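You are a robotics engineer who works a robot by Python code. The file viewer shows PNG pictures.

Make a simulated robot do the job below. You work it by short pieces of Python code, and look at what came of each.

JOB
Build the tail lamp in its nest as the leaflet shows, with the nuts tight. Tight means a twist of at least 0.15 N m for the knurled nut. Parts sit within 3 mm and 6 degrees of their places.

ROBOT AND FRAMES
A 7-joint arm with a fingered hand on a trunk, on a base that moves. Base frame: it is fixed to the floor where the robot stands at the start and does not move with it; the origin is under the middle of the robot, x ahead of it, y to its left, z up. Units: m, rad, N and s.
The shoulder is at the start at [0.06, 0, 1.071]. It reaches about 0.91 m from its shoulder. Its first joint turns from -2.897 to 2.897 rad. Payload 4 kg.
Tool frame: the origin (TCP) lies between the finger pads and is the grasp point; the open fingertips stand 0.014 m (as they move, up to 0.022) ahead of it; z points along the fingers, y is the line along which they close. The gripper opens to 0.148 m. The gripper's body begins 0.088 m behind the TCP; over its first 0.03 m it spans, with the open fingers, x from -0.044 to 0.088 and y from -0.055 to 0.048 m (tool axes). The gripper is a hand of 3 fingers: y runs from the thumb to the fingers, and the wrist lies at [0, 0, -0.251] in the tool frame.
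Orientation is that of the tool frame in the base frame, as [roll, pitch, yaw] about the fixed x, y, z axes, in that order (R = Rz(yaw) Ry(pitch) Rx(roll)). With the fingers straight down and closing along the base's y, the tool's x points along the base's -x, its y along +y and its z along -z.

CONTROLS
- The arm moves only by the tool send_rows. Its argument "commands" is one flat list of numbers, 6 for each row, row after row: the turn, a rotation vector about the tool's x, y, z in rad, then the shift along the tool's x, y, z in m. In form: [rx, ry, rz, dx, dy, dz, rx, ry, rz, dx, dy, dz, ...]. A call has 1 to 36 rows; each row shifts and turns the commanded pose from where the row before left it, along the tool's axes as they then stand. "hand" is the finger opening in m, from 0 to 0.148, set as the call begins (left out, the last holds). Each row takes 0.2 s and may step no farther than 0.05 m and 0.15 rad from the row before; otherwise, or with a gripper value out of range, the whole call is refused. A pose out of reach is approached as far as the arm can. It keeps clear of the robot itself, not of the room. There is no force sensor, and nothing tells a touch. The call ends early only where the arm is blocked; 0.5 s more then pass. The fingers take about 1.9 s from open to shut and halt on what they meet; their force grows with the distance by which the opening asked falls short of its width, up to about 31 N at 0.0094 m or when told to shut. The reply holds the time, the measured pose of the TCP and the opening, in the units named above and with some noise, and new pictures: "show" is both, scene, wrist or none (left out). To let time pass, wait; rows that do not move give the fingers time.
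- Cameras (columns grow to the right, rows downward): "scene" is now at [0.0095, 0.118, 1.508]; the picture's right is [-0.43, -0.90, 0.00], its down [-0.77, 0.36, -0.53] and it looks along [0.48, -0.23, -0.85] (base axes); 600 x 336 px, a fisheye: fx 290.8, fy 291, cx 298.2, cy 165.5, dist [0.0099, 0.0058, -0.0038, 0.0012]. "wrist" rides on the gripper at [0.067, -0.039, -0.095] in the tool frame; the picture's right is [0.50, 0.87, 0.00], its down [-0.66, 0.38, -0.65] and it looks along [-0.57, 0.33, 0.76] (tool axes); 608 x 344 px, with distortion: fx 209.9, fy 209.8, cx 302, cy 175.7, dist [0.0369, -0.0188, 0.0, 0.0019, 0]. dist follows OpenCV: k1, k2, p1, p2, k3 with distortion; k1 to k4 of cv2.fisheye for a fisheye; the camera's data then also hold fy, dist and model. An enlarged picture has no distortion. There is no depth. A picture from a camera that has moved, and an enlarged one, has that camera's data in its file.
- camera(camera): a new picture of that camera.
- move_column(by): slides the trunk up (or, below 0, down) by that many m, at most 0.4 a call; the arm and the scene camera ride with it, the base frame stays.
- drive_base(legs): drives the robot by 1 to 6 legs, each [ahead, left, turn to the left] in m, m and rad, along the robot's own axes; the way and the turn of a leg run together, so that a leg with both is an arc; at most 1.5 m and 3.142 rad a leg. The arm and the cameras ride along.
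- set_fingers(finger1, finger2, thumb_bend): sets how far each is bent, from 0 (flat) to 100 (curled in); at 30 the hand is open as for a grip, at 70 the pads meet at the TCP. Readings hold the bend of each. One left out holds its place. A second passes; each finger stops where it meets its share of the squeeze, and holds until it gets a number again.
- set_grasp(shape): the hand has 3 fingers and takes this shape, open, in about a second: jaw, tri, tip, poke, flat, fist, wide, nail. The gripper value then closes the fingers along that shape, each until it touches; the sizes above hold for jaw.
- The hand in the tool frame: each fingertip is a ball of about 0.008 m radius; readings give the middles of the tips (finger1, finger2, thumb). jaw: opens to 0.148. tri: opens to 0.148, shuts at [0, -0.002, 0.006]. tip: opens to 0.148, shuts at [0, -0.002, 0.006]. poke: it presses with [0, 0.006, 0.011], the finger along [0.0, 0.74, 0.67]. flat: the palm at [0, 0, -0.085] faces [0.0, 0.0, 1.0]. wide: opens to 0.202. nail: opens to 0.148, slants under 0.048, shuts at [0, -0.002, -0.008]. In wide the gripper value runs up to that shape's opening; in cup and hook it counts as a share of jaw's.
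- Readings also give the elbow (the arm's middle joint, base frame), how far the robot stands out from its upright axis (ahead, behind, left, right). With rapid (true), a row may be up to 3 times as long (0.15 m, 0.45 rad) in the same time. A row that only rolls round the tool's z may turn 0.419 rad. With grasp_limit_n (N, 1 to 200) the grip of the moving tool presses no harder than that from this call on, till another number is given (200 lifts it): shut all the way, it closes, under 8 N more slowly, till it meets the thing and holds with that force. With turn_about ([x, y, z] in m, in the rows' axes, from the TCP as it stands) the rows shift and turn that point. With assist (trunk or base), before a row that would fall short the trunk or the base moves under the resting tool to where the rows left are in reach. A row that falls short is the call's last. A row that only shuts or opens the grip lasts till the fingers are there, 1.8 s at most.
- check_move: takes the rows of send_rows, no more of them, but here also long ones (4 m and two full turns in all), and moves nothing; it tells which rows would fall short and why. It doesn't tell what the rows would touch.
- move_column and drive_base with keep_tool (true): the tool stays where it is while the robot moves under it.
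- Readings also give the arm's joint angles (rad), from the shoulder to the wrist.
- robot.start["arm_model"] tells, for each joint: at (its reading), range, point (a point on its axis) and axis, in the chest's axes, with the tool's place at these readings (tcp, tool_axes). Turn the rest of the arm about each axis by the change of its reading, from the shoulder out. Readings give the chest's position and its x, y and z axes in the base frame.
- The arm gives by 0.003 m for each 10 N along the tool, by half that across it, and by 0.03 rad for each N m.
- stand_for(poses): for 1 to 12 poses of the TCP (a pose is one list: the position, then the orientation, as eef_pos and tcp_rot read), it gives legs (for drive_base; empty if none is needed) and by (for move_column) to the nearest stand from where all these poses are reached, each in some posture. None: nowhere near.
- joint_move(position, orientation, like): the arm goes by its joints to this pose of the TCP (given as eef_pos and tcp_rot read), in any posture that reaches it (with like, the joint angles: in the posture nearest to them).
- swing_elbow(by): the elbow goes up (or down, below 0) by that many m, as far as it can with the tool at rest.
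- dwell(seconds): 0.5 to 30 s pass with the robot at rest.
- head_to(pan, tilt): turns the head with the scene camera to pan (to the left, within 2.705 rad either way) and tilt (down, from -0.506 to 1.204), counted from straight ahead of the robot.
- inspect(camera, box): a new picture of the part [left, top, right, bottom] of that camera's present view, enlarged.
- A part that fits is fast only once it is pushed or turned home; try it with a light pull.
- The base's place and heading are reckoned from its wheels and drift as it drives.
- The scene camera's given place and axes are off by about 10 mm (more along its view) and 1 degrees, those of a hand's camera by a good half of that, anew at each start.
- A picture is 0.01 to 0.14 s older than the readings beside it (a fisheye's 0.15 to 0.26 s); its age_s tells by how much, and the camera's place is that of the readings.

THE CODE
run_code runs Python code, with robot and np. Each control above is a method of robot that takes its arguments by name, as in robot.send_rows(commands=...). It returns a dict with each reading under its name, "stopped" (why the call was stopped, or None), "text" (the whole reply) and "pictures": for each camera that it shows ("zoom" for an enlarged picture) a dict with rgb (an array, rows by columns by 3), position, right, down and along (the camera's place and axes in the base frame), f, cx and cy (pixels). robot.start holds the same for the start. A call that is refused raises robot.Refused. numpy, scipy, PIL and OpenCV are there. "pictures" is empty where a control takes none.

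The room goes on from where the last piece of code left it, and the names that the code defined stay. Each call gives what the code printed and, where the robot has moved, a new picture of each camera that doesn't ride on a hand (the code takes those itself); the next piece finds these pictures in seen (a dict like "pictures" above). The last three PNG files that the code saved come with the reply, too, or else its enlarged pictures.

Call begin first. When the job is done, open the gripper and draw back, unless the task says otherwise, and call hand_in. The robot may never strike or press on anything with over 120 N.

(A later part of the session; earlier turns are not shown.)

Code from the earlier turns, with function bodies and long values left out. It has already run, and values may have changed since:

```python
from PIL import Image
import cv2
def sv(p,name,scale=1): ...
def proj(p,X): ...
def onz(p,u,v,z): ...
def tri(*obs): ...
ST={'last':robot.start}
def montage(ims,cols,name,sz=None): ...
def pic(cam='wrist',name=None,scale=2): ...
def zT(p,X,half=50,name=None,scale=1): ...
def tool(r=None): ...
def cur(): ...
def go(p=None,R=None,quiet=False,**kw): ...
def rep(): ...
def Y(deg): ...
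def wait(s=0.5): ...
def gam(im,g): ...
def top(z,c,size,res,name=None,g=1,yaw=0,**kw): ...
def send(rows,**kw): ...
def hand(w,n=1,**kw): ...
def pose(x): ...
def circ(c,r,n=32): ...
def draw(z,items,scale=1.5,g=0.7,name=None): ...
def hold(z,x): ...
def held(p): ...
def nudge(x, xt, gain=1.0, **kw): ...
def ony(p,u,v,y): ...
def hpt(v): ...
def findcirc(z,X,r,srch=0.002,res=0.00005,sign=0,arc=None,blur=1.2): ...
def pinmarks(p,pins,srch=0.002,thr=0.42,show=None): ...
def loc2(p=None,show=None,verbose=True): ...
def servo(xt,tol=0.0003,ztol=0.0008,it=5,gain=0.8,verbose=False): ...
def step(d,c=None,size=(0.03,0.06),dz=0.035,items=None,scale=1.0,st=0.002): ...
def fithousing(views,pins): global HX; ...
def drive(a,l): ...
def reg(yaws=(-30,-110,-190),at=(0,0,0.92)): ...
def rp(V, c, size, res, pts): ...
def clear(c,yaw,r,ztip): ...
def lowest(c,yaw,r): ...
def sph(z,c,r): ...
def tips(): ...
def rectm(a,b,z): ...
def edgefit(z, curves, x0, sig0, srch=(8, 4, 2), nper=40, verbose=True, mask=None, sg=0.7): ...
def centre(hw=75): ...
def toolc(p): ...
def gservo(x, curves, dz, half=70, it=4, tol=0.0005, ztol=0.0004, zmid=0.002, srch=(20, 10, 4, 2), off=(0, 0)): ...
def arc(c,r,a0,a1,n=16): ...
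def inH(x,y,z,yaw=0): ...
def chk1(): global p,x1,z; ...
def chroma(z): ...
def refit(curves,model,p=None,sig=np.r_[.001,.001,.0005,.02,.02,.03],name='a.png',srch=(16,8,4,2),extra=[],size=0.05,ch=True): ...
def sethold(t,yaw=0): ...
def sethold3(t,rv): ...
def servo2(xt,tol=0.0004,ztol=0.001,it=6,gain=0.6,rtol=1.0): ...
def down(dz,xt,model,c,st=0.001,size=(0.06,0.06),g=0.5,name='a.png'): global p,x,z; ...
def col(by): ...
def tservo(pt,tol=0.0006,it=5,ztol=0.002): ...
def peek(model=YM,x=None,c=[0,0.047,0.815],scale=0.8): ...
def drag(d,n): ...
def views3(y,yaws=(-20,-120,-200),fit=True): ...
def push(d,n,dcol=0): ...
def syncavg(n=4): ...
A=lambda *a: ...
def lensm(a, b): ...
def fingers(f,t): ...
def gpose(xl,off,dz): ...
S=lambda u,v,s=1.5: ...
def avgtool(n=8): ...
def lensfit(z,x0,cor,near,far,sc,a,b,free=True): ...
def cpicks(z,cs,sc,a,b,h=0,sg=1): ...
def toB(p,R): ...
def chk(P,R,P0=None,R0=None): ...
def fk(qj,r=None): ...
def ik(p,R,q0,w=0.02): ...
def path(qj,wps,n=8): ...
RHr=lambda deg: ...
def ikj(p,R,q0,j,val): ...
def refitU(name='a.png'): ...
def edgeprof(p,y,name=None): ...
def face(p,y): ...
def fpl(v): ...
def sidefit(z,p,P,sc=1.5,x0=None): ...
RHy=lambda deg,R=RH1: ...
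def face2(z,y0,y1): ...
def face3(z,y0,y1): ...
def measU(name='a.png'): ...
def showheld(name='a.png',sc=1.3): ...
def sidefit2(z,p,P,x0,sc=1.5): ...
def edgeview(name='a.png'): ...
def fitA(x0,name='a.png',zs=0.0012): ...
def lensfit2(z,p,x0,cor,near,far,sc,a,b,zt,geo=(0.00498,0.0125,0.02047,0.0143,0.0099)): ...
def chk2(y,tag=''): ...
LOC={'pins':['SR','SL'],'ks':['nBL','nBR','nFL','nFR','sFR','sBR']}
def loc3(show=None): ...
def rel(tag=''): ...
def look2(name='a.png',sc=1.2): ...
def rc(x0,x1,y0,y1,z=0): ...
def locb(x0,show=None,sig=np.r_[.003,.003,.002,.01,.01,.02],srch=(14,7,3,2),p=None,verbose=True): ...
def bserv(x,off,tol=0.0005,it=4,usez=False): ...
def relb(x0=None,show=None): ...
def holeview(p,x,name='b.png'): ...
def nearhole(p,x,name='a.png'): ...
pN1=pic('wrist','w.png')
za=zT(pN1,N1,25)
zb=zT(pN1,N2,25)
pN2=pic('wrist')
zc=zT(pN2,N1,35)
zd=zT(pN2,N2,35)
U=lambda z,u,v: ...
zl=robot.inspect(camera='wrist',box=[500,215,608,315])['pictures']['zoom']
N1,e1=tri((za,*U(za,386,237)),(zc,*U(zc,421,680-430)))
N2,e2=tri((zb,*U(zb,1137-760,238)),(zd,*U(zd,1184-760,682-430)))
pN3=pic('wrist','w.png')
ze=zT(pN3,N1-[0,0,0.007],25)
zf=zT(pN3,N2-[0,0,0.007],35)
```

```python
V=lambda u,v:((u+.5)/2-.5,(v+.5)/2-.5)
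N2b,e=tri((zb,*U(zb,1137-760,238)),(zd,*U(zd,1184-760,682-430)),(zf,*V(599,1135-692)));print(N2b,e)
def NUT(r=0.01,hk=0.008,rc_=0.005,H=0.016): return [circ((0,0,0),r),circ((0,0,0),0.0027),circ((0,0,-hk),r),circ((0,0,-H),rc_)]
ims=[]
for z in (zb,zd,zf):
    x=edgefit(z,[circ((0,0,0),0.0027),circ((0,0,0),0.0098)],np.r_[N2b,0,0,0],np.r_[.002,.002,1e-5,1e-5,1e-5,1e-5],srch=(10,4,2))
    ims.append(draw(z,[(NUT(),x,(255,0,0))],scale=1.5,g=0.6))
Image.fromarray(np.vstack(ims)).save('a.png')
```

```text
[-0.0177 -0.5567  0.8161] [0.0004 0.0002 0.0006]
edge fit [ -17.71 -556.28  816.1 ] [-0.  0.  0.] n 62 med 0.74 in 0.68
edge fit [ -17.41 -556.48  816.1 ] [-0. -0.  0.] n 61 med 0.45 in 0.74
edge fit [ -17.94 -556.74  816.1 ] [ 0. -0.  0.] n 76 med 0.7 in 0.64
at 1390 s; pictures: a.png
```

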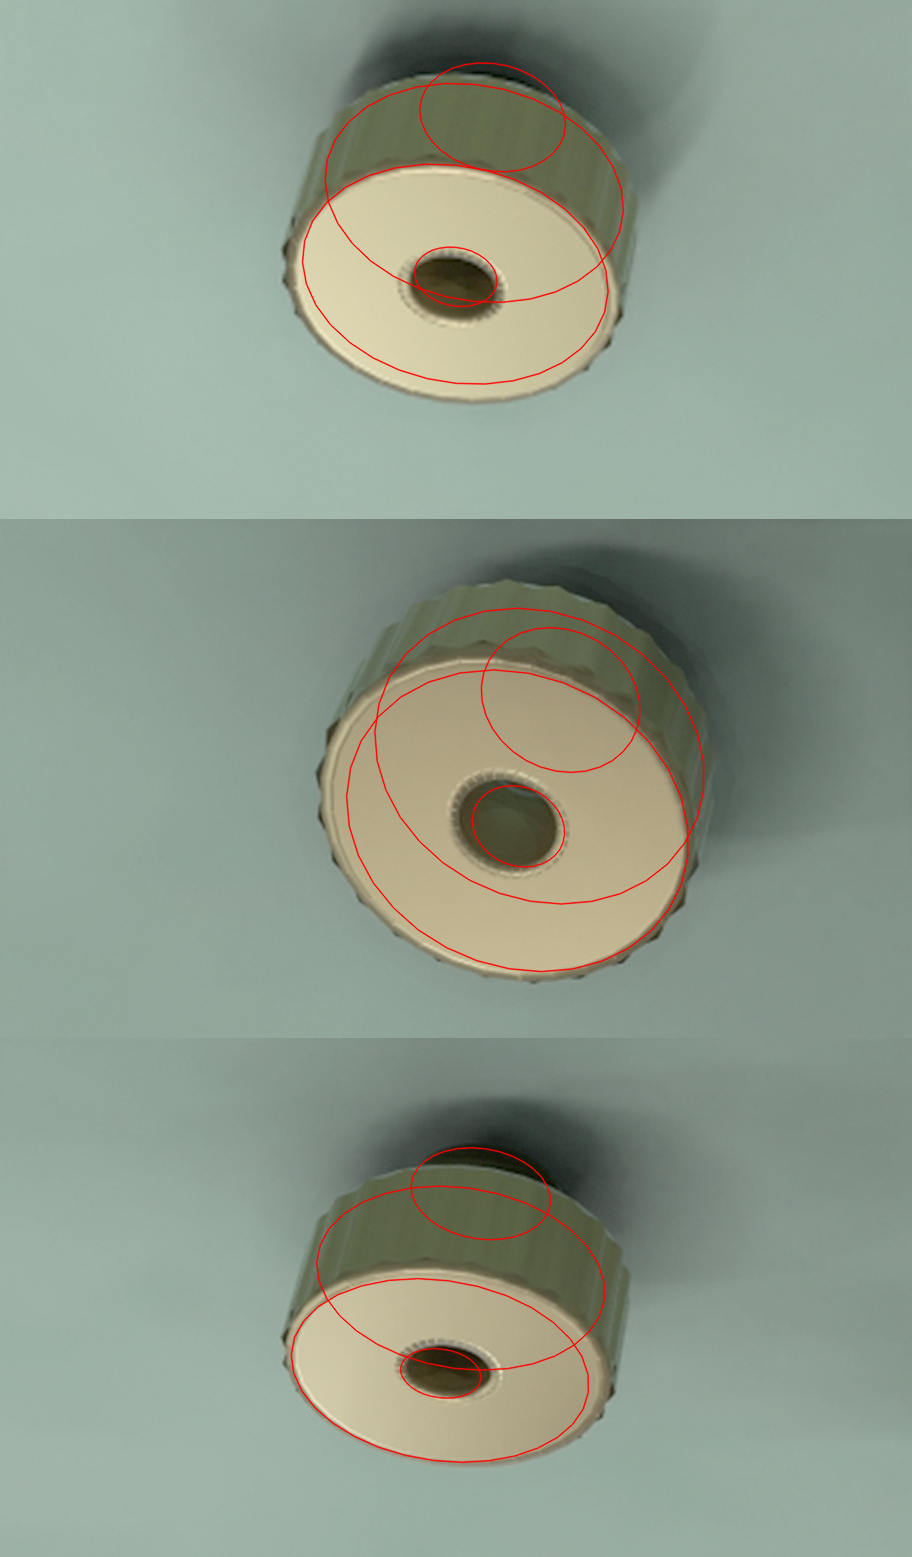

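```python
def radprof(z,c,rs,arc=(0,360)):
    a=np.radians(np.linspace(*arc,120));I=z['rgb'].astype(np.float32);o=[]
    for r in rs:
        uv=proj(z,np.array(c)+np.stack([r*np.cos(a),r*np.sin(a),0*a],1)).astype(np.float32)
        o.append(cv2.remap(I,uv[:,:1],uv[:,1:],cv2.INTER_LINEAR)[:,0].mean(0))
    return np.array(o)
ims=[]
for z in (zb,zd,zf):
    c,s,im=findcirc(z,N2b,0.0108,srch=0.0015,res=0.00005);print((c*1000).round(2),s)
    ims.append(top(z,c,(0.03,0.03),0.00005,g=0.7))
    rs=np.arange(0.0024,0.0120,0.0001);P=radprof(z,c,rs);g=np.linalg.norm(np.diff(P,axis=0),axis=1)
    print([(round((rs[i]+.00005)*1000,2),round(g[i])) for i in range(1,len(g)-1) if g[i]>g[i-1] and g[i]>g[i+1] and g[i]>3])
Image.fromarray(np.hstack(ims)).save('a.png')
```

```text
[ -17.62 -557.04  816.1 ] 0.7254152
[(np.float64(3.15), 28), (np.float64(10.65), 26), (np.float64(11.25), 15)]
[ -17.35 -557.14  816.1 ] 0.68315595
[(np.float64(3.05), 32), (np.float64(3.55), 19), (np.float64(3.85), 4), (np.float64(10.15), 19), (np.float64(10.65), 13), (np.float64(11.15), 5)]
[ -18.15 -556.19  816.1 ] 0.6979222
[(np.float64(2.85), 41), (np.float64(3.45), 17), (np.float64(10.25), 20), (np.float64(10.85), 9)]
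at 1390 s; pictures: a.png
```

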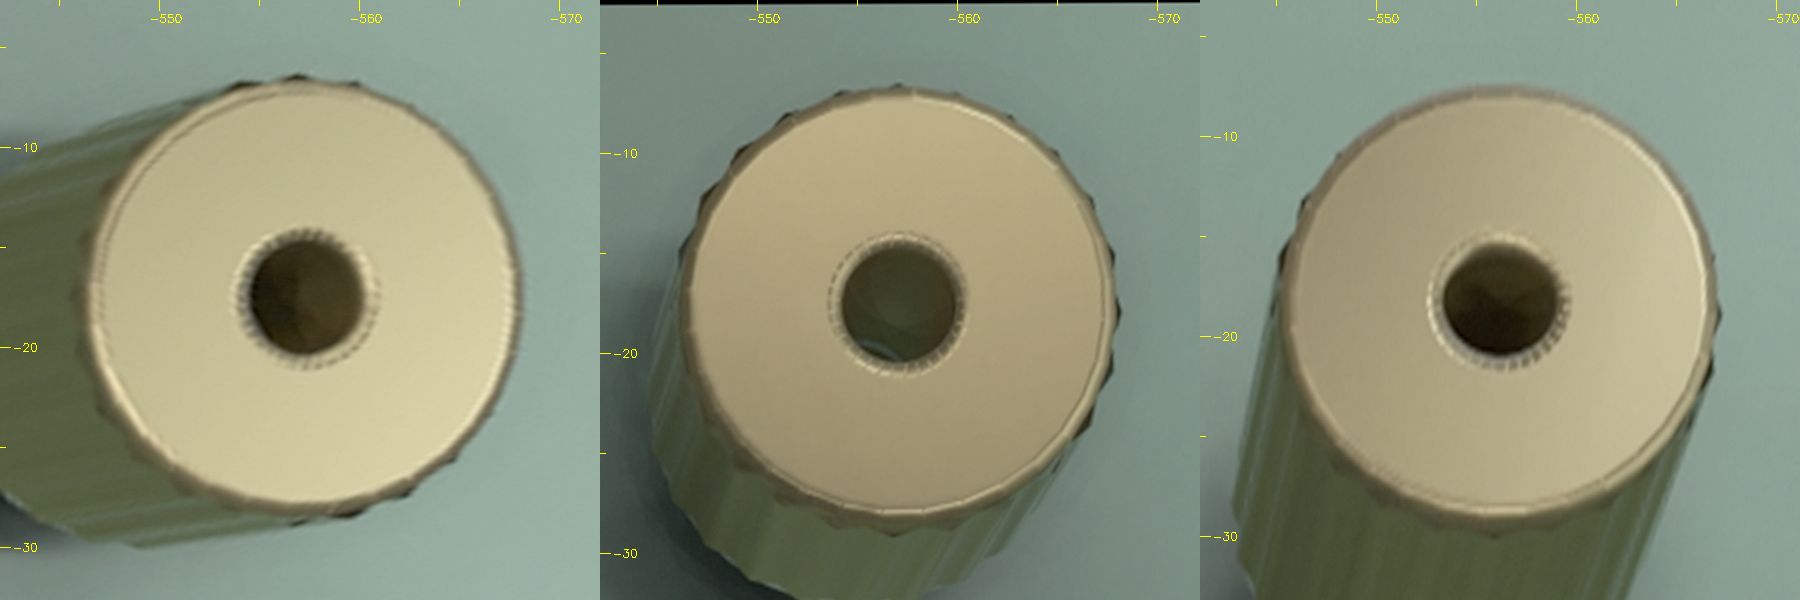

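```python
NC=[circ((0,0,-0.0004),0.01072),circ((0,0,-0.0004),0.0029)]
NM=NC+[circ((0,0,-0.009),0.0111),circ((0,0,-0.016),0.0052)]
def locn(c,p=None,show=None,srch=0.004,sz=0.001,tilt=1e-5):
    p=p or pic();z=zT(p,np.array(c[:3])-[0,0,0.003],55)
    c1,s,im=findcirc(z,np.array(c[:3])-[0,0,0.0004],0.0029,srch=srch,res=0.00008,sign=1)
    x=edgefit(z,NC,np.r_[c1+[0,0,0.0004],0,0,0],np.r_[.002,.002,sz,tilt,tilt,1e-5],srch=(8,4,2),verbose=False)
    if show: draw(z,[(NM,x,(255,0,0))],scale=1.5,name=show)
    return p,z,x
def nserv(c,dz,tol=0.0005,it=4,usez=False,sz=0.001):
    for i in range(it+1):
        p,z,x=locn(c,sz=sz,show='a.png');d=x[:3]+[0,0,dz]-toolc(p)[0];c=np.r_[x[:2],c[2]]
        print(' nut',(x[:3]*1000).round(2),'to go',(d*1000).round(2))
        if not usez: d[2]=0
        if np.linalg.norm(d)<tol or i==it: break
        go(cur()[0]+d*(1 if np.linalg.norm(d)>0.002 else 0.7),quiet=True,step=0.004);wait(0.6)
    return p,z,x
go((-0.09,-0.51,0.87),Y(-30),quiet=True);go((-0.0225,-0.556,0.86),Y(-90),hand=0.042);wait();syncavg();rep()
go((-0.0177,-0.5567,0.84),Y(-90),step=0.01);wait()
p,z,x=nserv(N2b,0.0025);sv(p,'w.png',2);print(ST['last']['trunk travel left (down, up)'],ST['last']['fingertips'])
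```

```text
t 1392.9 T [-0.0184 -0.5546  0.8614] err [4.1 1.4 1.4] rot [-2.  1.  2.] w 0.0414 bend [61.0, 61.0, 58.0] j7 -1.412
t 1397.9 T [-0.0186 -0.5547  0.8616] err [ 0.6 -0.2  0.2] rot [ 0. -0. -0.] w 0.0417 bend [59.0, 59.0, 59.0] j7 -1.414
t 1398.9 T [-0.0162 -0.5563  0.8396] err [ 1.5  0.4 -0.4] rot [-0.  1.  2.] w 0.0417 bend [59.0, 59.0, 59.0] j7 -1.405
 nut [ -17.06 -558.16  814.42] to go [ -0.45  -3.43 -23.84]
 nut [ -17.51 -556.91  814.08] to go [  0.59  -0.75 -24.29]
 nut [ -17.24 -557.39  814.29] to go [  0.69   0.41 -24.78]
 nut [ -17.79 -556.67  814.24] to go [ -0.37   0.63 -24.43]
 nut [ -16.32 -558.06  814.85] to go [ -0.58  -0.27 -24.15]
[-0.578, 0.012] [[0.0249, 0.0147, 0.006], [-0.025, 0.0149, 0.0064], [-0.0002, -0.0296, 0.0061]]
at 1404 s; pictures: scene, a.png, w.png
```

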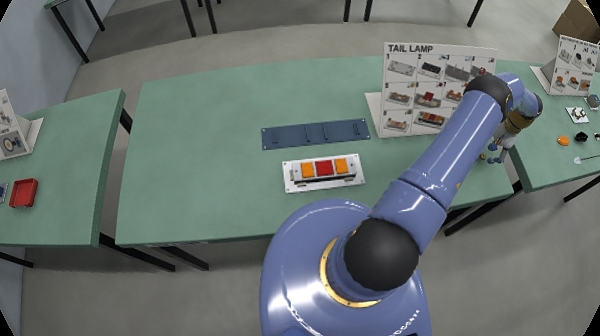

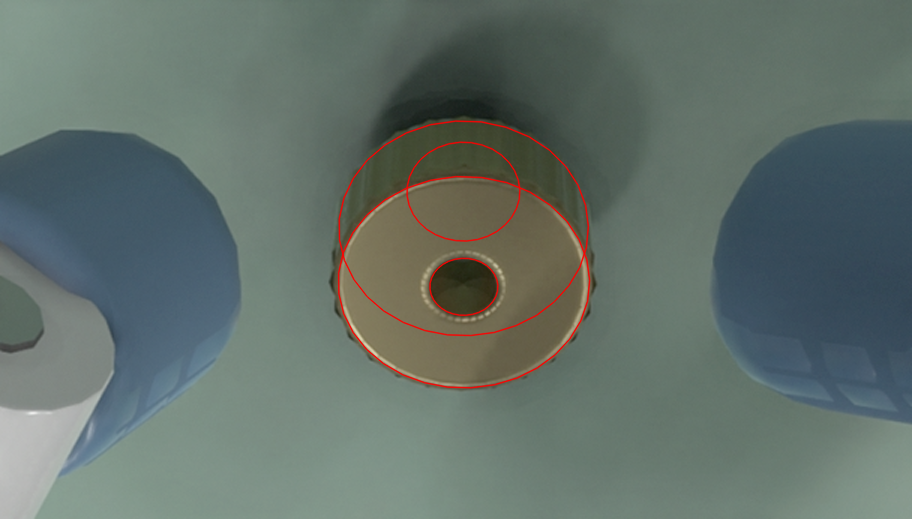

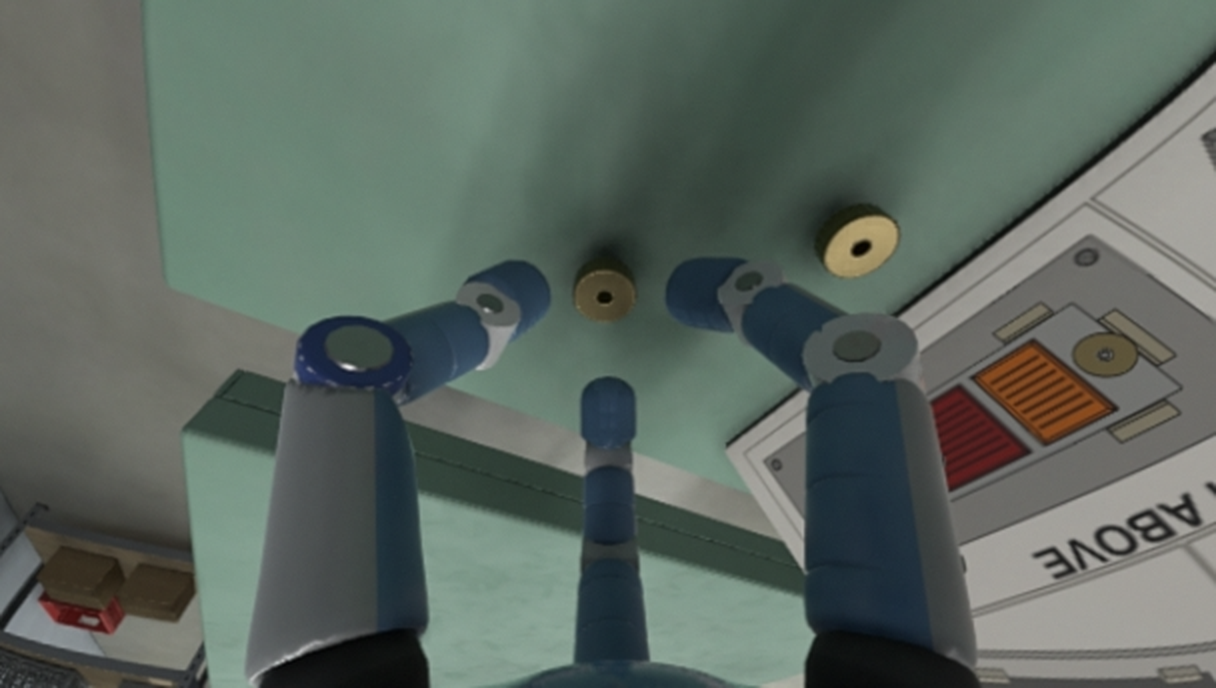

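```python
def ctr(z,x): return proj(z,x[:3]-[0,0,0.0004])[0]
z0,x0=z,x;u0=ctr(z0,x0);c0=ST['last']['trunk travel left (down, up)'];ch0=ST['last']['chest position']
col(-0.016);p,z,x=locn(np.r_[x0[:2],0.8161],show='a.png');u1=ctr(z,x);print(ch0,ST['last']['chest position'],x)
z0b=dict(z0,position=z['position']+[0,0,0.016],right=z['right'],down=z['down'],along=z['along'])
X,e=tri((z0b,*u0),(z,*u1));print(X,e,'rel TCP',(X-toolc(p)[0])*1000, 'size-based',(x[:3]-toolc(p)[0])*1000);rep()
```

```text
[0.1436, -0.0651, 1.1385] [0.1443, -0.0655, 1.1268] [-0.0176 -0.5579  0.8135 -0.      0.     -0.    ]
[-0.0174 -0.5589  0.8118] [0.0003 0.0003] rel TCP [  0.2537  -1.1282 -12.791 ] size-based [ -0.0183  -0.0975 -11.0748]
t 1405.2 T [-0.0164 -0.5593  0.8248] err [1.1 0.7 0.8] rot [-0.  1.  2.] w 0.0417 bend [59.0, 59.0, 59.0] j7 -1.405
at 1405 s; pictures: scene, a.png
```

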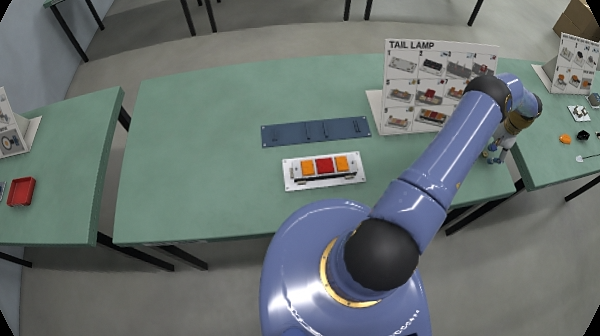

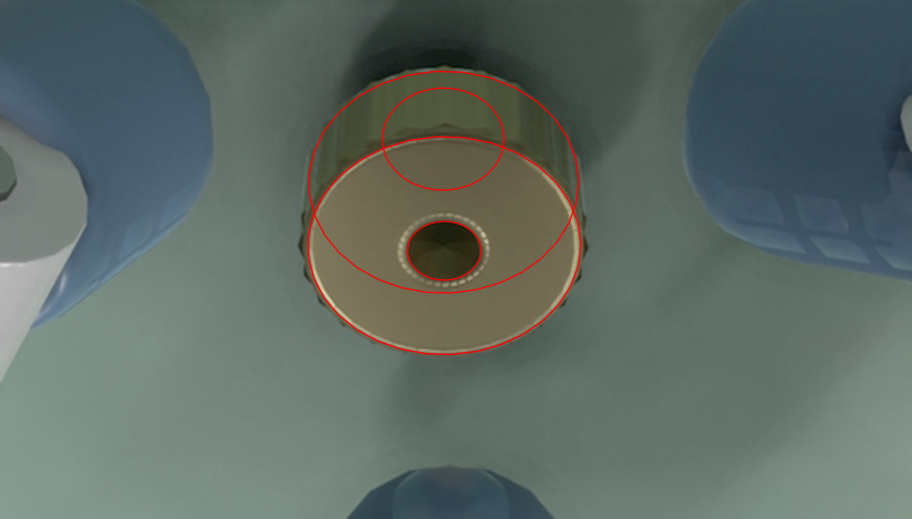

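```python
NC=[circ((0,0,-0.0003),0.01055),circ((0,0,-0.0004),0.00285)]
NM=NC+[circ((0,0,-0.009),0.0111),circ((0,0,-0.016),0.0052)]
c=np.r_[x[:2],0.816]
hand(0.031,n=3);wait(0.5);print(ST['last']['fingertips'])
p,z,x=nserv(c,0.0028,it=0,sz=0.0006)
col(-0.0055);p,z,x=nserv(c,0.0028,it=3,sz=0.0006);rep();print(ST['last']['fingertips'])
```

```text
[[0.0215, 0.0113, 0.005], [-0.0204, 0.0122, 0.0058], [0.0002, -0.0226, 0.0055]]
 nut [ -18.26 -556.75  815.07] to go [-0.64  1.01 -6.68]
 nut [ -17.75 -557.04  816.49] to go [-0.81  1.2  -0.78]
 nut [ -19.08 -556.84  816.63] to go [ 0.05  0.08 -1.67]
t 1408.8 T [-0.0178 -0.5577  0.8199] err [0.3 1.4 1.4] rot [-0.  1.  2.] w 0.0312 bend [62.0, 62.0, 62.0] j7 -1.408
[[0.0215, 0.0113, 0.005], [-0.0204, 0.0122, 0.0058], [0.0002, -0.0226, 0.0055]]
at 1409 s; pictures: scene, a.png
```

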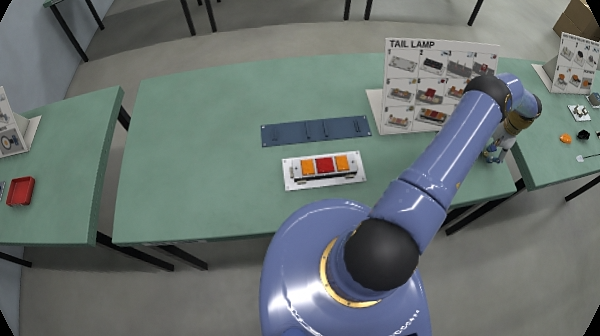

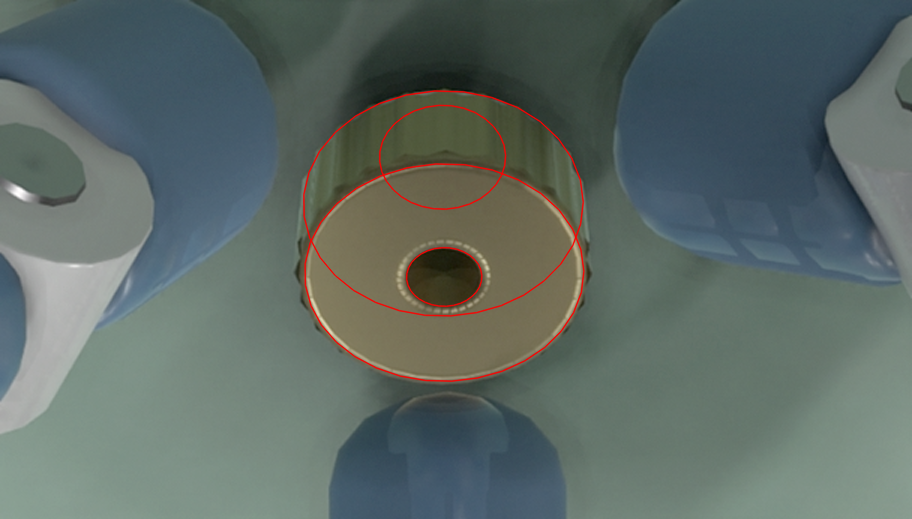

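```python
def reln(x0=None,show='a.png',sz=0.002,tilt=0.05,verbose=True):
    p=pic();x0=held(p) if x0 is None else x0
    p,z,x=locn(x0,p=p,show=show,srch=0.003,sz=sz,tilt=tilt);hold(z,x)
    pt,Rt=toolc(p);R,t=pose(x);r=ST['last']
    if verbose: print('t %.1f'%r['t'],'in tool',(Rt.T@(t-pt)*1000).round(2),'axis',np.degrees((Rt.T@R[:,2])[:2]).round(1),'z',x[2].round(4),r['gripper_width'],r['fingertips'])
    return p,z,x
col(-0.0014);p,z,x=reln(np.r_[x[:2],0.816,0,0,0])
for w in (0.026,0.022,0.018):
    hand(w,n=3,grasp_limit_n=8);wait(0.5);p,z,x=reln()
```

```text
t 1410.0 in tool [ 0.18 -0.01  3.13] axis [ 0.4 -0.8] z 0.8153 0.0312 [[0.0215, 0.0113, 0.005], [-0.0204, 0.0122, 0.0058], [0.0002, -0.0226, 0.0055]]
t 1411.5 in tool [0.06 0.08 3.24] axis [ 1. -1.] z 0.8152 0.0241 [[0.0185, 0.0097, 0.0058], [-0.0185, 0.0102, 0.0065], [0.0002, -0.0215, 0.0056]]
t 1412.8 in tool [-0.01  0.14  3.13] axis [ 1.2 -0.9] z 0.8153 0.0209 [[0.0167, 0.0096, 0.0069], [-0.0158, 0.0102, 0.0058], [-0.0004, -0.019, 0.0062]]
t 1414.5 in tool [-0.62  0.21  2.85] axis [-0.6 -1.1] z 0.8155 0.0193 [[0.014, 0.0084, 0.0047], [-0.0143, 0.0077, 0.0048], [0.0003, -0.0167, 0.0062]]
at 1414 s; pictures: scene, a.png
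```

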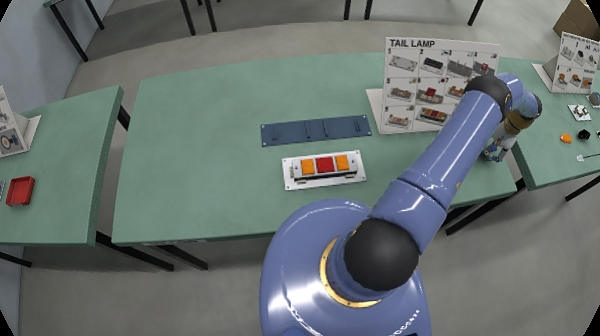

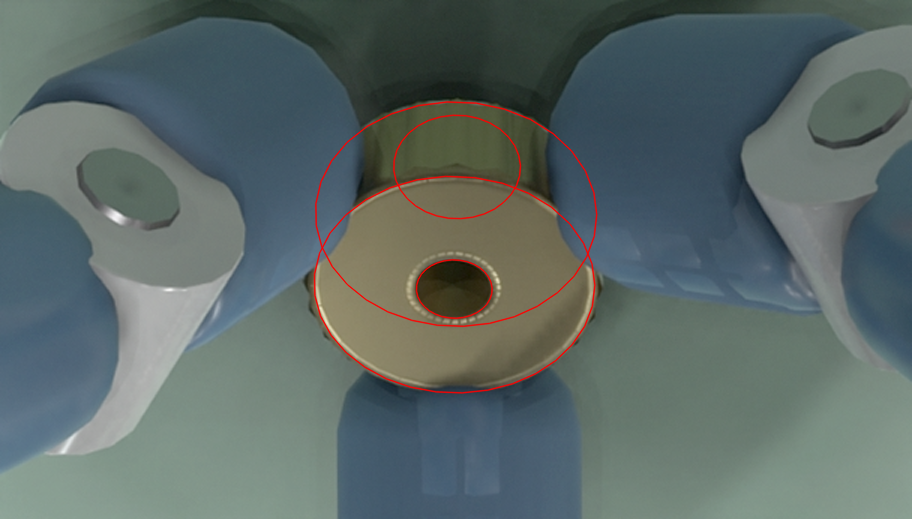

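```python
col(0.004);p,z,x=reln()
for i in range(3): wait(3);p,z,x=reln()
col(0.018);p,z,x=reln();rep()
```

```text
t 1415.8 in tool [-0.51  0.51  3.19] axis [0.7 0.3] z 0.8199 0.0186 [[0.015, 0.0089, 0.0058], [-0.0148, 0.0088, 0.0048], [0.0003, -0.0167, 0.0062]]
t 1418.8 in tool [-0.62  0.17  2.96] axis [-0.6 -0.7] z 0.8202 0.0194 [[0.0138, 0.0079, 0.0065], [-0.015, 0.008, 0.0051], [0.0003, -0.0167, 0.0062]]
t 1421.8 in tool [-0.64  0.18  2.96] axis [-0.2 -0.6] z 0.8202 0.0194 [[0.0138, 0.0079, 0.0065], [-0.015, 0.008, 0.0051], [0.0003, -0.0167, 0.0062]]
t 1424.8 in tool [-0.66  0.19  2.99] axis [-0.3 -0.7] z 0.8201 0.0194 [[0.0138, 0.0079, 0.0065], [-0.015, 0.008, 0.0051], [0.0003, -0.0167, 0.0062]]
t 1426.2 in tool [-0.58  0.14  2.88] axis [-0.7 -1. ] z 0.839 0.0194 [[0.0138, 0.0079, 0.0065], [-0.015, 0.008, 0.0051], [0.0003, -0.0167, 0.0062]]
t 1426.2 T [-0.0171 -0.5596  0.8411] err [ 1.  -0.5  2. ] rot [-0.  1.  2.] w 0.0194 bend [66.0, 65.0, 65.0] j7 -1.408
at 1426 s; pictures: scene, a.png
```

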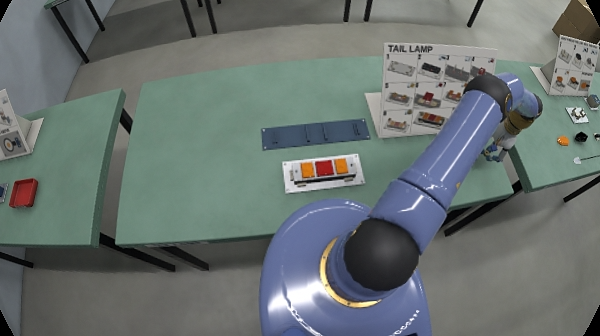

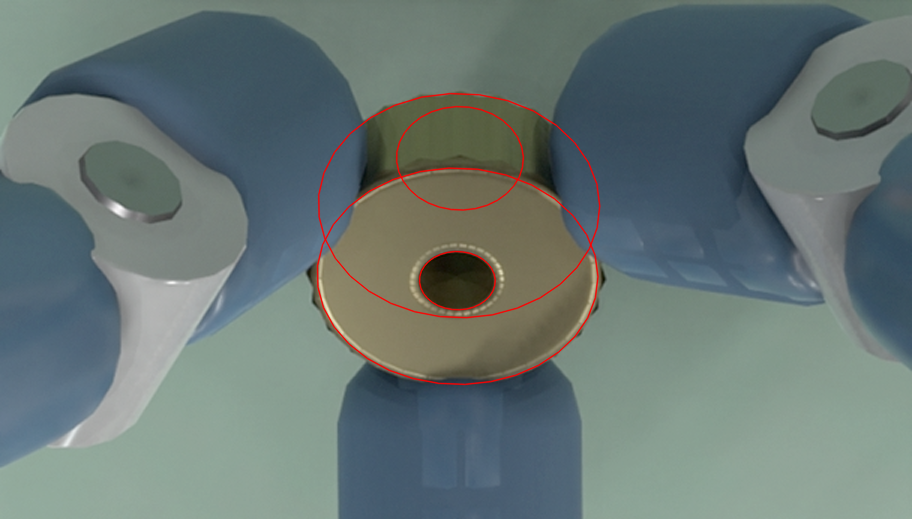

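```python
go((-0.03,-0.36,0.845),Y(-80),step=0.02,quiet=True);go((-0.03,-0.19,0.845),Y(-50),step=0.02);wait(0.5);p,z,x=reln()
go((-0.02,-0.17,0.88),Y(-40),step=0.01,quiet=True);go((0,-0.079,0.88),Y(10),step=0.01);wait(0.6);p,z,x=reln()
print(ST['last']['joint angles'],ST['last']['trunk travel left (down, up)'])
p=loc2(show='b.png');sv(p,'w.png',2)
```

```text
t 1431.0 T [-0.0307 -0.1897  0.8464] err [-0.7  0.3  1.4] rot [-3.  2. -2.] w 0.02 bend [66.0, 66.0, 64.0] j7 -1.922
t 1431.5 in tool [-0.27 -0.08  2.42] axis [-0.1  2. ] z 0.8452 0.02 [[0.0142, 0.0083, 0.0042], [-0.0138, 0.0083, 0.0048], [0.0, -0.0169, 0.0043]]
t 1435.3 T [-0.0005 -0.08    0.8819] err [-0.5 -1.   1.9] rot [-1. -1. -5.] w 0.0205 bend [66.0, 66.0, 64.0] j7 -2.257
t 1435.9 in tool [ 3.31 -2.5  -2.85] axis [-5.1 -0.4] z 0.8847 0.0205 [[0.0142, 0.0083, 0.0042], [-0.014, 0.0069, 0.0047], [0.0, -0.0169, 0.0043]]
[0.045, 0.454, -0.213, 2.398, 0.312, 0.311, -2.257] [-0.577, 0.013]
  marks ['nBR', 'nFL', 'SR'] corr [-3.2  1.2  0.7 -0.1 -0.2 -0.5] res [0.16 0.05 0.11]
at 1436 s; pictures: scene, a.png, b.png, w.png
```

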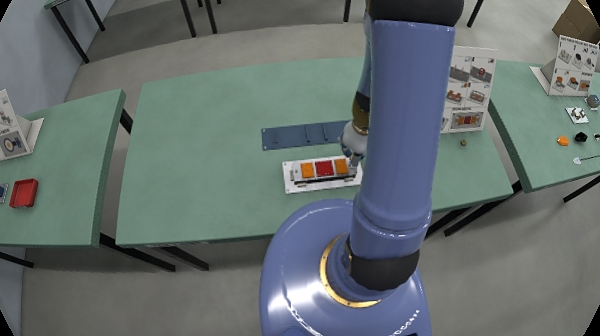

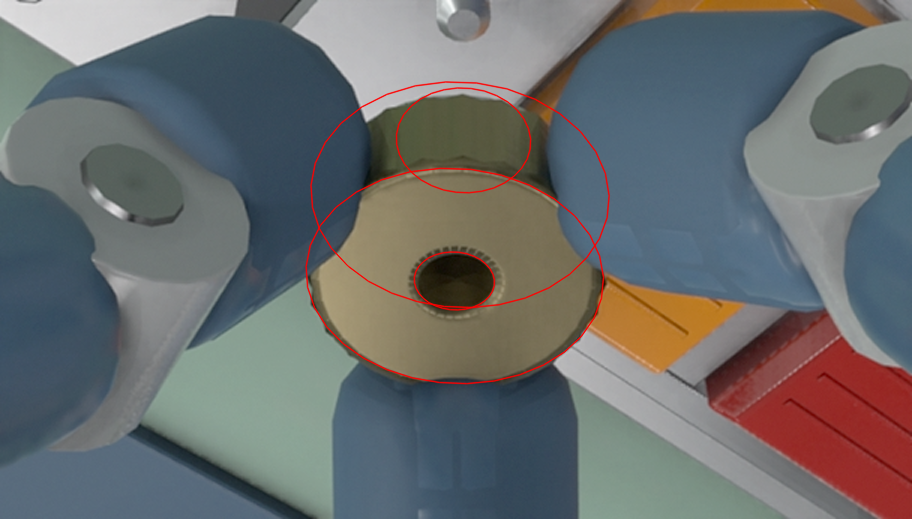

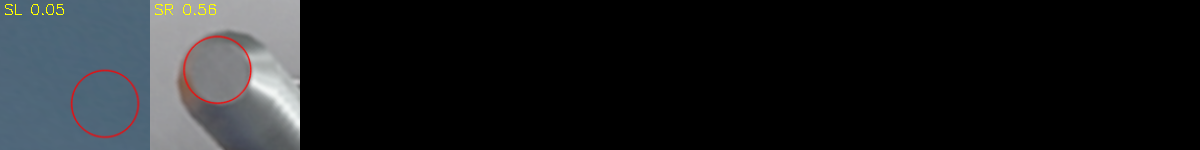

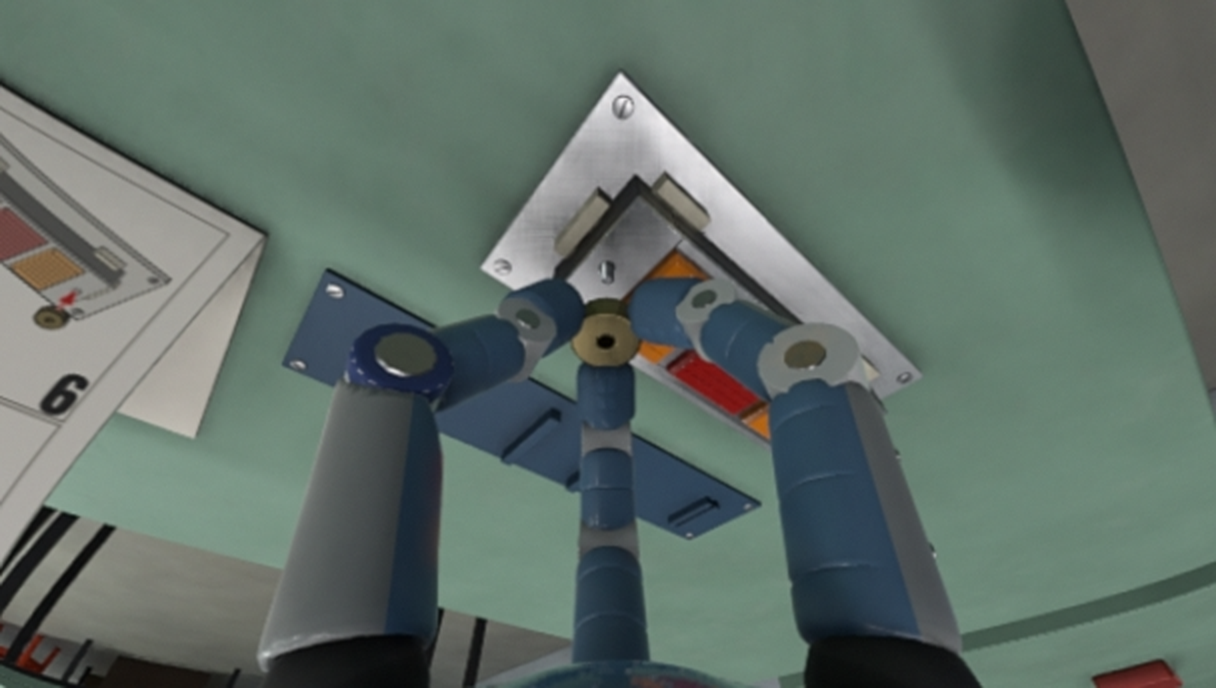

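```python
def nutray(p,zt=0.0026,x0=(-0.0004,0.0),srch=0.003):
    # the nut's top centre from its hole, at a given depth in the tool
    pt,Rt=toolc(p);c=pt+Rt@[x0[0],x0[1],zt];z=zT(p,c-[0,0,0.008],55)
    c1,s,im=findcirc(z,c-[0,0,0.0004],0.00285,srch=srch,res=0.00006,sign=1)
    return z,c1+[0,0,0.0004],s
def studat(p,sg,srch=0.003):
    X=hpt([0,sg*0.07885,0.8436]);z=zT(p,X,50);c,s,im=findcirc(z,X,0.0015,srch=srch,res=0.00004);return c,s,im
def lineup(sg,zt=0.0026,it=4,tol=0.0004):
    for i in range(it+1):
        p=loc2(verbose=False);z,n,s=nutray(p,zt);c,s2,im=studat(p,sg);pt,Rt=toolc(p);nb=n+Rt@[0,0,0.016];d=c-nb
        print('nut in tool',(Rt.T@(n-pt)*1000).round(2),'stud',(c*1000).round(2),round(float(s2),2),'to go',(d*1000).round(2))
        if np.hypot(*d[:2])<tol or i==it: break
        d[2]=0;go(cur()[0]+d*(1 if np.linalg.norm(d)>0.002 else 0.65),quiet=True,step=0.004);wait(0.6)
    im2=draw(z,[(NM,np.r_[n,0,0,0],(255,0,0)),([circ(c,0.0015)],np.zeros(6),(0,255,0))],scale=1.5,name='a.png')
    return p,n,c
go((0,-0.079,0.878),Y(25),step=0.01);wait(0.6)
p,n,c=lineup(-1);print(ST['last']['joint angles'],ST['last']['trunk travel left (down, up)']);rep()
```

```text
t 1436.9 T [ 0.0001 -0.0785  0.8791] err [0.1 0.5 1.1] rot [ 3.  0. -1.] w 0.0204 bend [66.0, 66.0, 64.0] j7 -2.477
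nut in tool [-0.54  0.03  2.6 ] stud [ -0.35 -79.21 843.6 ] 0.54 to go [ -2.74  -0.79 -16.22]
nut in tool [-0.57  0.02  2.6 ] stud [ -0.41 -79.21 843.6 ] 0.55 to go [  0.24  -0.17 -17.01]
[0.084, 0.456, -0.173, 2.403, 0.265, 0.297, -2.478] [-0.577, 0.013]
t 1438.5 T [-0.0011 -0.0799  0.8789] err [ 1.6 -0.1  0.9] rot [ 3.  0. -3.] w 0.0204 bend [66.0, 66.0, 64.0] j7 -2.478
at 1439 s; pictures: scene, a.png
```

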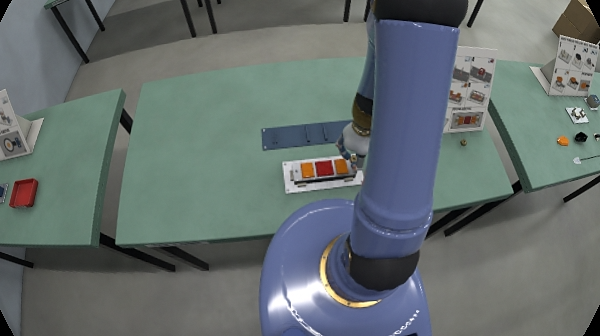

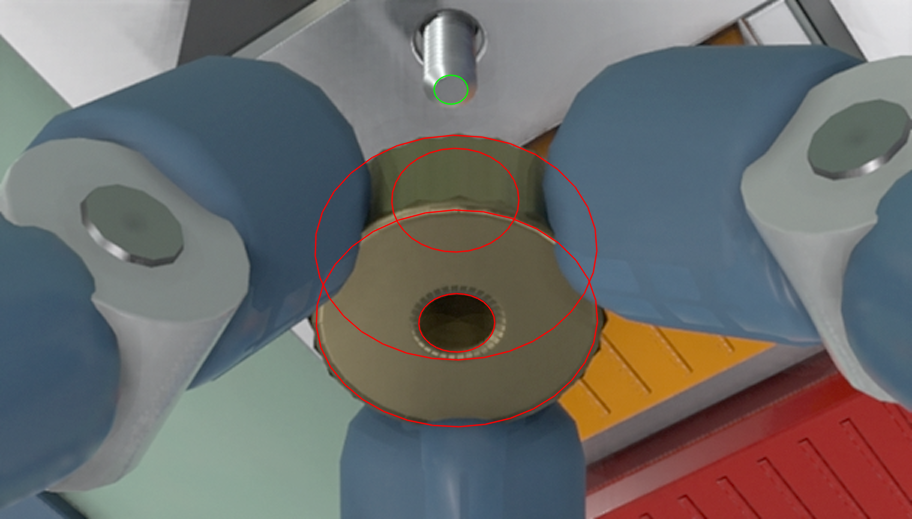

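```python
def nstat(sg,zt=0.0026,name='a.png',verbose=True):
    LOC['pins']=[];p=loc2(verbose=False);z,n,s=nutray(p,zt);pt,Rt=toolc(p);r=ST['last']
    st=hpt([0,sg*0.07885,0.835])
    if verbose: print('t %.1f'%r['t'],'nut in tool',(Rt.T@(n-pt)*1000).round(2),'nut-stud',((n-st)[:2]*1000).round(2),'top z %.1f'%(n[2]*1000),'read z %.1f'%(tool()[0][2]*1000),r['gripper_width'],r['fingertips'])
    if name: draw(z,[(NM[:3],np.r_[n,0,0,0],(255,0,0)),([circ(st,0.0025)],np.zeros(6),(0,255,0))],scale=1.5,name=name)
    return p,n
p,n=nstat(-1)
col(-0.012);p,n=nstat(-1,name='b.png')
col(-0.003);p,n=nstat(-1)
```

```text
t 1438.5 nut in tool [-0.54  0.03  2.6 ] nut-stud [-0.09 -0.03] top z 876.6 read z 878.9 0.0204 [[0.0142, 0.0083, 0.0042], [-0.0143, 0.0079, 0.0053], [0.0, -0.0169, 0.0043]]
t 1439.6 nut in tool [-0.41 -0.1   2.6 ] nut-stud [-0.46 -0.26] top z 865.6 read z 868.0 0.0196 [[0.0137, 0.0075, 0.006], [-0.0151, 0.0085, 0.0056], [-0.0003, -0.0167, 0.0049]]
t 1440.7 nut in tool [ 0.08 -0.08  2.6 ] nut-stud [-0.87 -0.28] top z 861.9 read z 863.4 0.0187 [[0.0148, 0.0081, 0.0061], [-0.0151, 0.0085, 0.0056], [-0.0003, -0.0167, 0.0049]]
at 1441 s; pictures: scene, b.png, a.png
```

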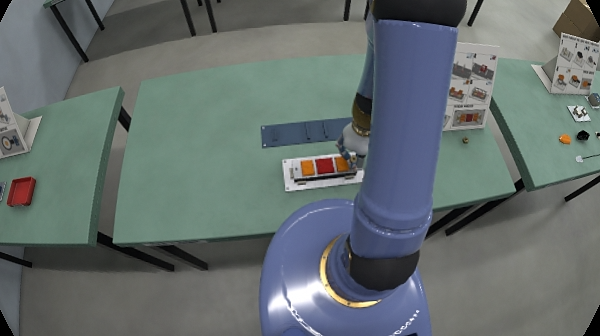

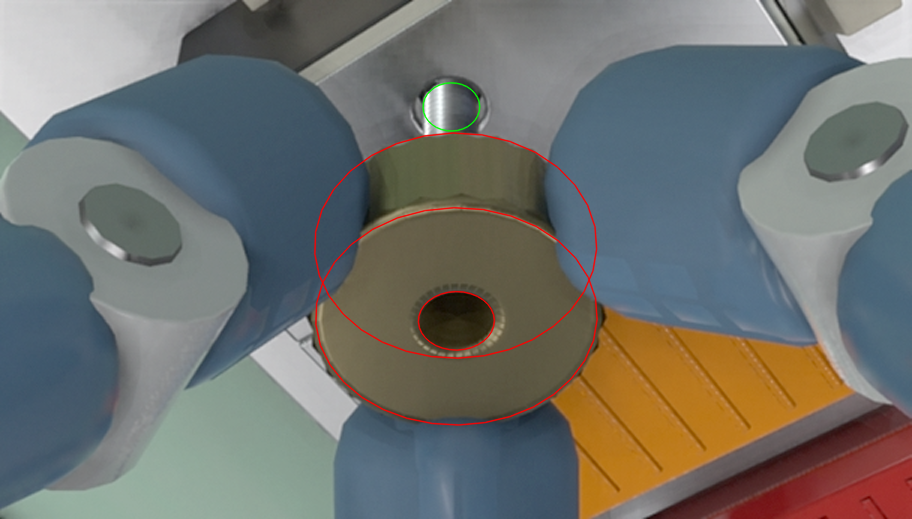

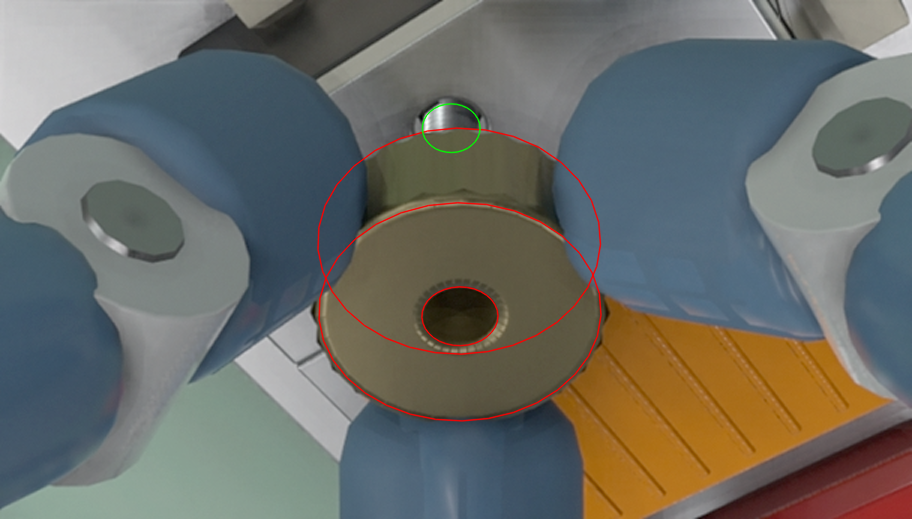

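```python
for i in range(3):
    d=hpt([0,-0.07885,0])-n;d[2]=0
    if np.linalg.norm(d)<0.00045: break
    go(cur()[0]+d*0.6,quiet=True);wait(0.6);p,n=nstat(-1)
for i in range(4):
    col(-0.0013);p,n=nstat(-1,name='a.png' if i%2 else 'b.png')
```

```text
t 1442.0 nut in tool [-0.28  0.28  2.6 ] nut-stud [-0.73  0.19] top z 861.9 read z 863.4 0.0201 [[0.0147, 0.0079, 0.0063], [-0.0141, 0.008, 0.0055], [-0.0005, -0.0174, 0.0047]]
t 1442.9 nut in tool [-0.3   0.22  2.6 ] nut-stud [-0.66  0.16] top z 861.9 read z 863.4 0.02 [[0.0142, 0.0075, 0.0057], [-0.0141, 0.008, 0.0055], [-0.0005, -0.0174, 0.0047]]
t 1443.9 nut in tool [-0.3   0.21  2.6 ] nut-stud [ 0.22 -1.08] top z 861.9 read z 863.7 0.02 [[0.0142, 0.0075, 0.0057], [-0.0141, 0.008, 0.0055], [-0.0005, -0.0174, 0.0047]]
t 1445.0 nut in tool [-0.49  0.01  2.6 ] nut-stud [ 0.58 -1.11] top z 860.6 read z 863.0 0.0196 [[0.0142, 0.0075, 0.0057], [-0.0146, 0.0081, 0.005], [0.0001, -0.0171, 0.0056]]
t 1446.2 nut in tool [-0.39 -0.09  2.6 ] nut-stud [ 0.63 -1.04] top z 859.4 read z 860.5 0.0198 [[0.0138, 0.0079, 0.005], [-0.0143, 0.0075, 0.0051], [0.0001, -0.0171, 0.0056]]
t 1447.3 nut in tool [-0.31 -0.1   2.6 ] nut-stud [ 0.57 -1.1 ] top z 858.0 read z 860.0 0.0198 [[0.0154, 0.0079, 0.0051], [-0.0143, 0.0075, 0.0051], [0.0001, -0.0171, 0.0056]]
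t 1448.5 nut in tool [-0.77  0.28  2.6 ] nut-stud [ 0.75 -0.48] top z 856.8 read z 859.0 0.02 [[0.0137, 0.0082, 0.0044], [-0.0153, 0.0082, 0.0046], [0.0006, -0.017, 0.005]]
at 1449 s; pictures: scene, b.png, a.png
```

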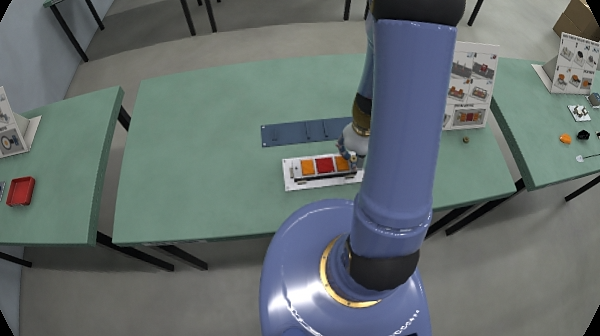

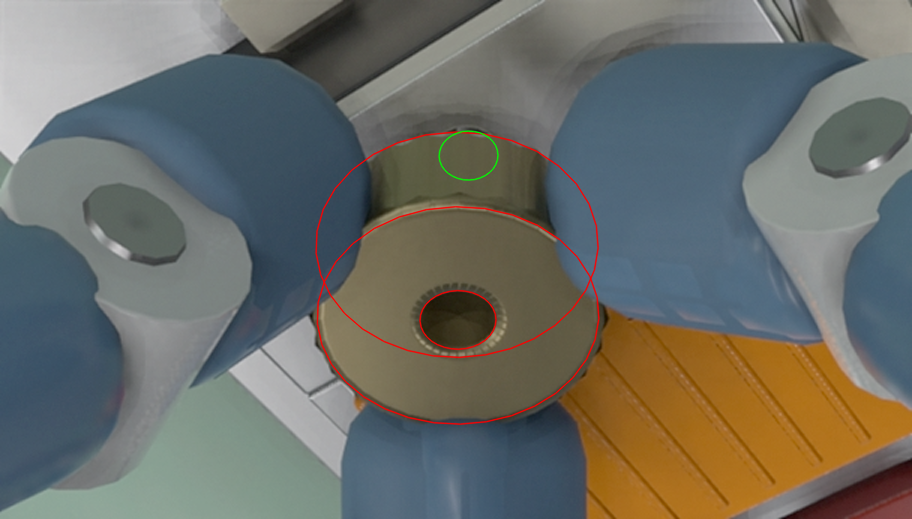

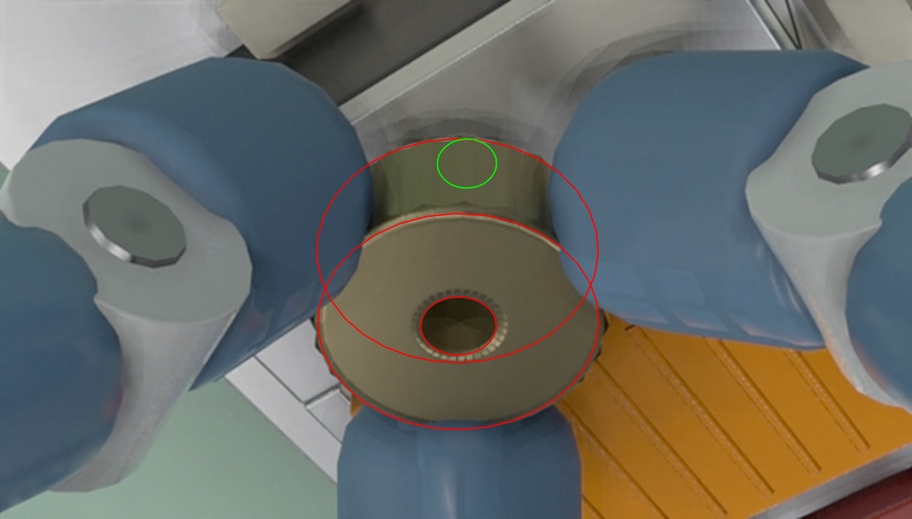

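```python
def roll(deg,step=0.15,dz=0.,**kw):
    n=int(np.ceil(abs(np.radians(deg))/step));j7=ST['last']['joint angles'][6]
    assert abs(j7+np.radians(deg))<2.95,('wrist limit',j7)
    r=send([[0,0,np.radians(deg)/n,0,0,dz/n]]*n,**kw);return wait(0.6)
def axisz(p,n,sg):
    # where the ray to the nut's hole passes the stud's axis
    o=p['position'];d=n-o;st=hpt([0,sg*0.07885,0]);k=(st-o)[:2]@d[:2]/(d[:2]@d[:2]);X=o+k*d
    side=np.cross(d[:2]/np.linalg.norm(d[:2]),(X-st)[:2]);return X[2],side
def nrep(sg,zt=0.0026,name='a.png'):
    p,n=nstat(sg,zt,name);zz,side=axisz(p,n,sg);pt,Rt=toolc(p)
    print('    on axis: top z %.2f side %.2f | TCP-stud'%(zz*1000,side*1000),((pt-hpt([0,sg*0.07885,0]))*1000).round(2),'yaw %.0f j7 %.2f'%(np.degrees(np.arctan2(-Rt[1,0],-Rt[0,0])),ST['last']['joint angles'][6]));return p,n,zz
col(-0.0007);p,n,zz=nrep(-1,0.002)
roll(45);p,n,zz=nrep(-1,0.002,'b.png')
roll(45);p,n,zz=nrep(-1,0.002);sv(p,'w.png',2)
```

```text
t 1449.7 nut in tool [-0.3   0.09  2.  ] nut-stud [ 0.36 -0.82] top z 857.2 read z 858.8 0.0199 [[0.0137, 0.0082, 0.0044], [-0.0153, 0.0082, 0.0046], [0.0006, -0.017, 0.005]]
    on axis: top z 856.62 side -0.76 | TCP-stud [  0.12  -1.03 859.18] yaw 25 j7 -2.49
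t 1452.0 nut in tool [ 0.72 -0.22  2.  ] nut-stud [-0.91 -0.25] top z 856.3 read z 857.5 0.0196 [[0.015, 0.0077, 0.0063], [-0.0144, 0.0089, 0.0049], [0.0004, -0.017, 0.006]]
    on axis: top z 855.19 side -0.06 | TCP-stud [ -0.16  -0.29 858.32] yaw -20 j7 -1.92
t 1454.2 nut in tool [0.67 0.41 2.  ] nut-stud [-0.29  1.66] top z 856.8 read z 857.3 0.0204 [[0.0152, 0.0083, 0.0051], [-0.0144, 0.0089, 0.0049], [0.0, -0.0158, 0.005]]
    on axis: top z 855.37 side 1.23 | TCP-stud [ -0.36   0.88 858.79] yaw -65 j7 -1.35
at 1454 s; pictures: scene, b.png, a.png, w.png
```

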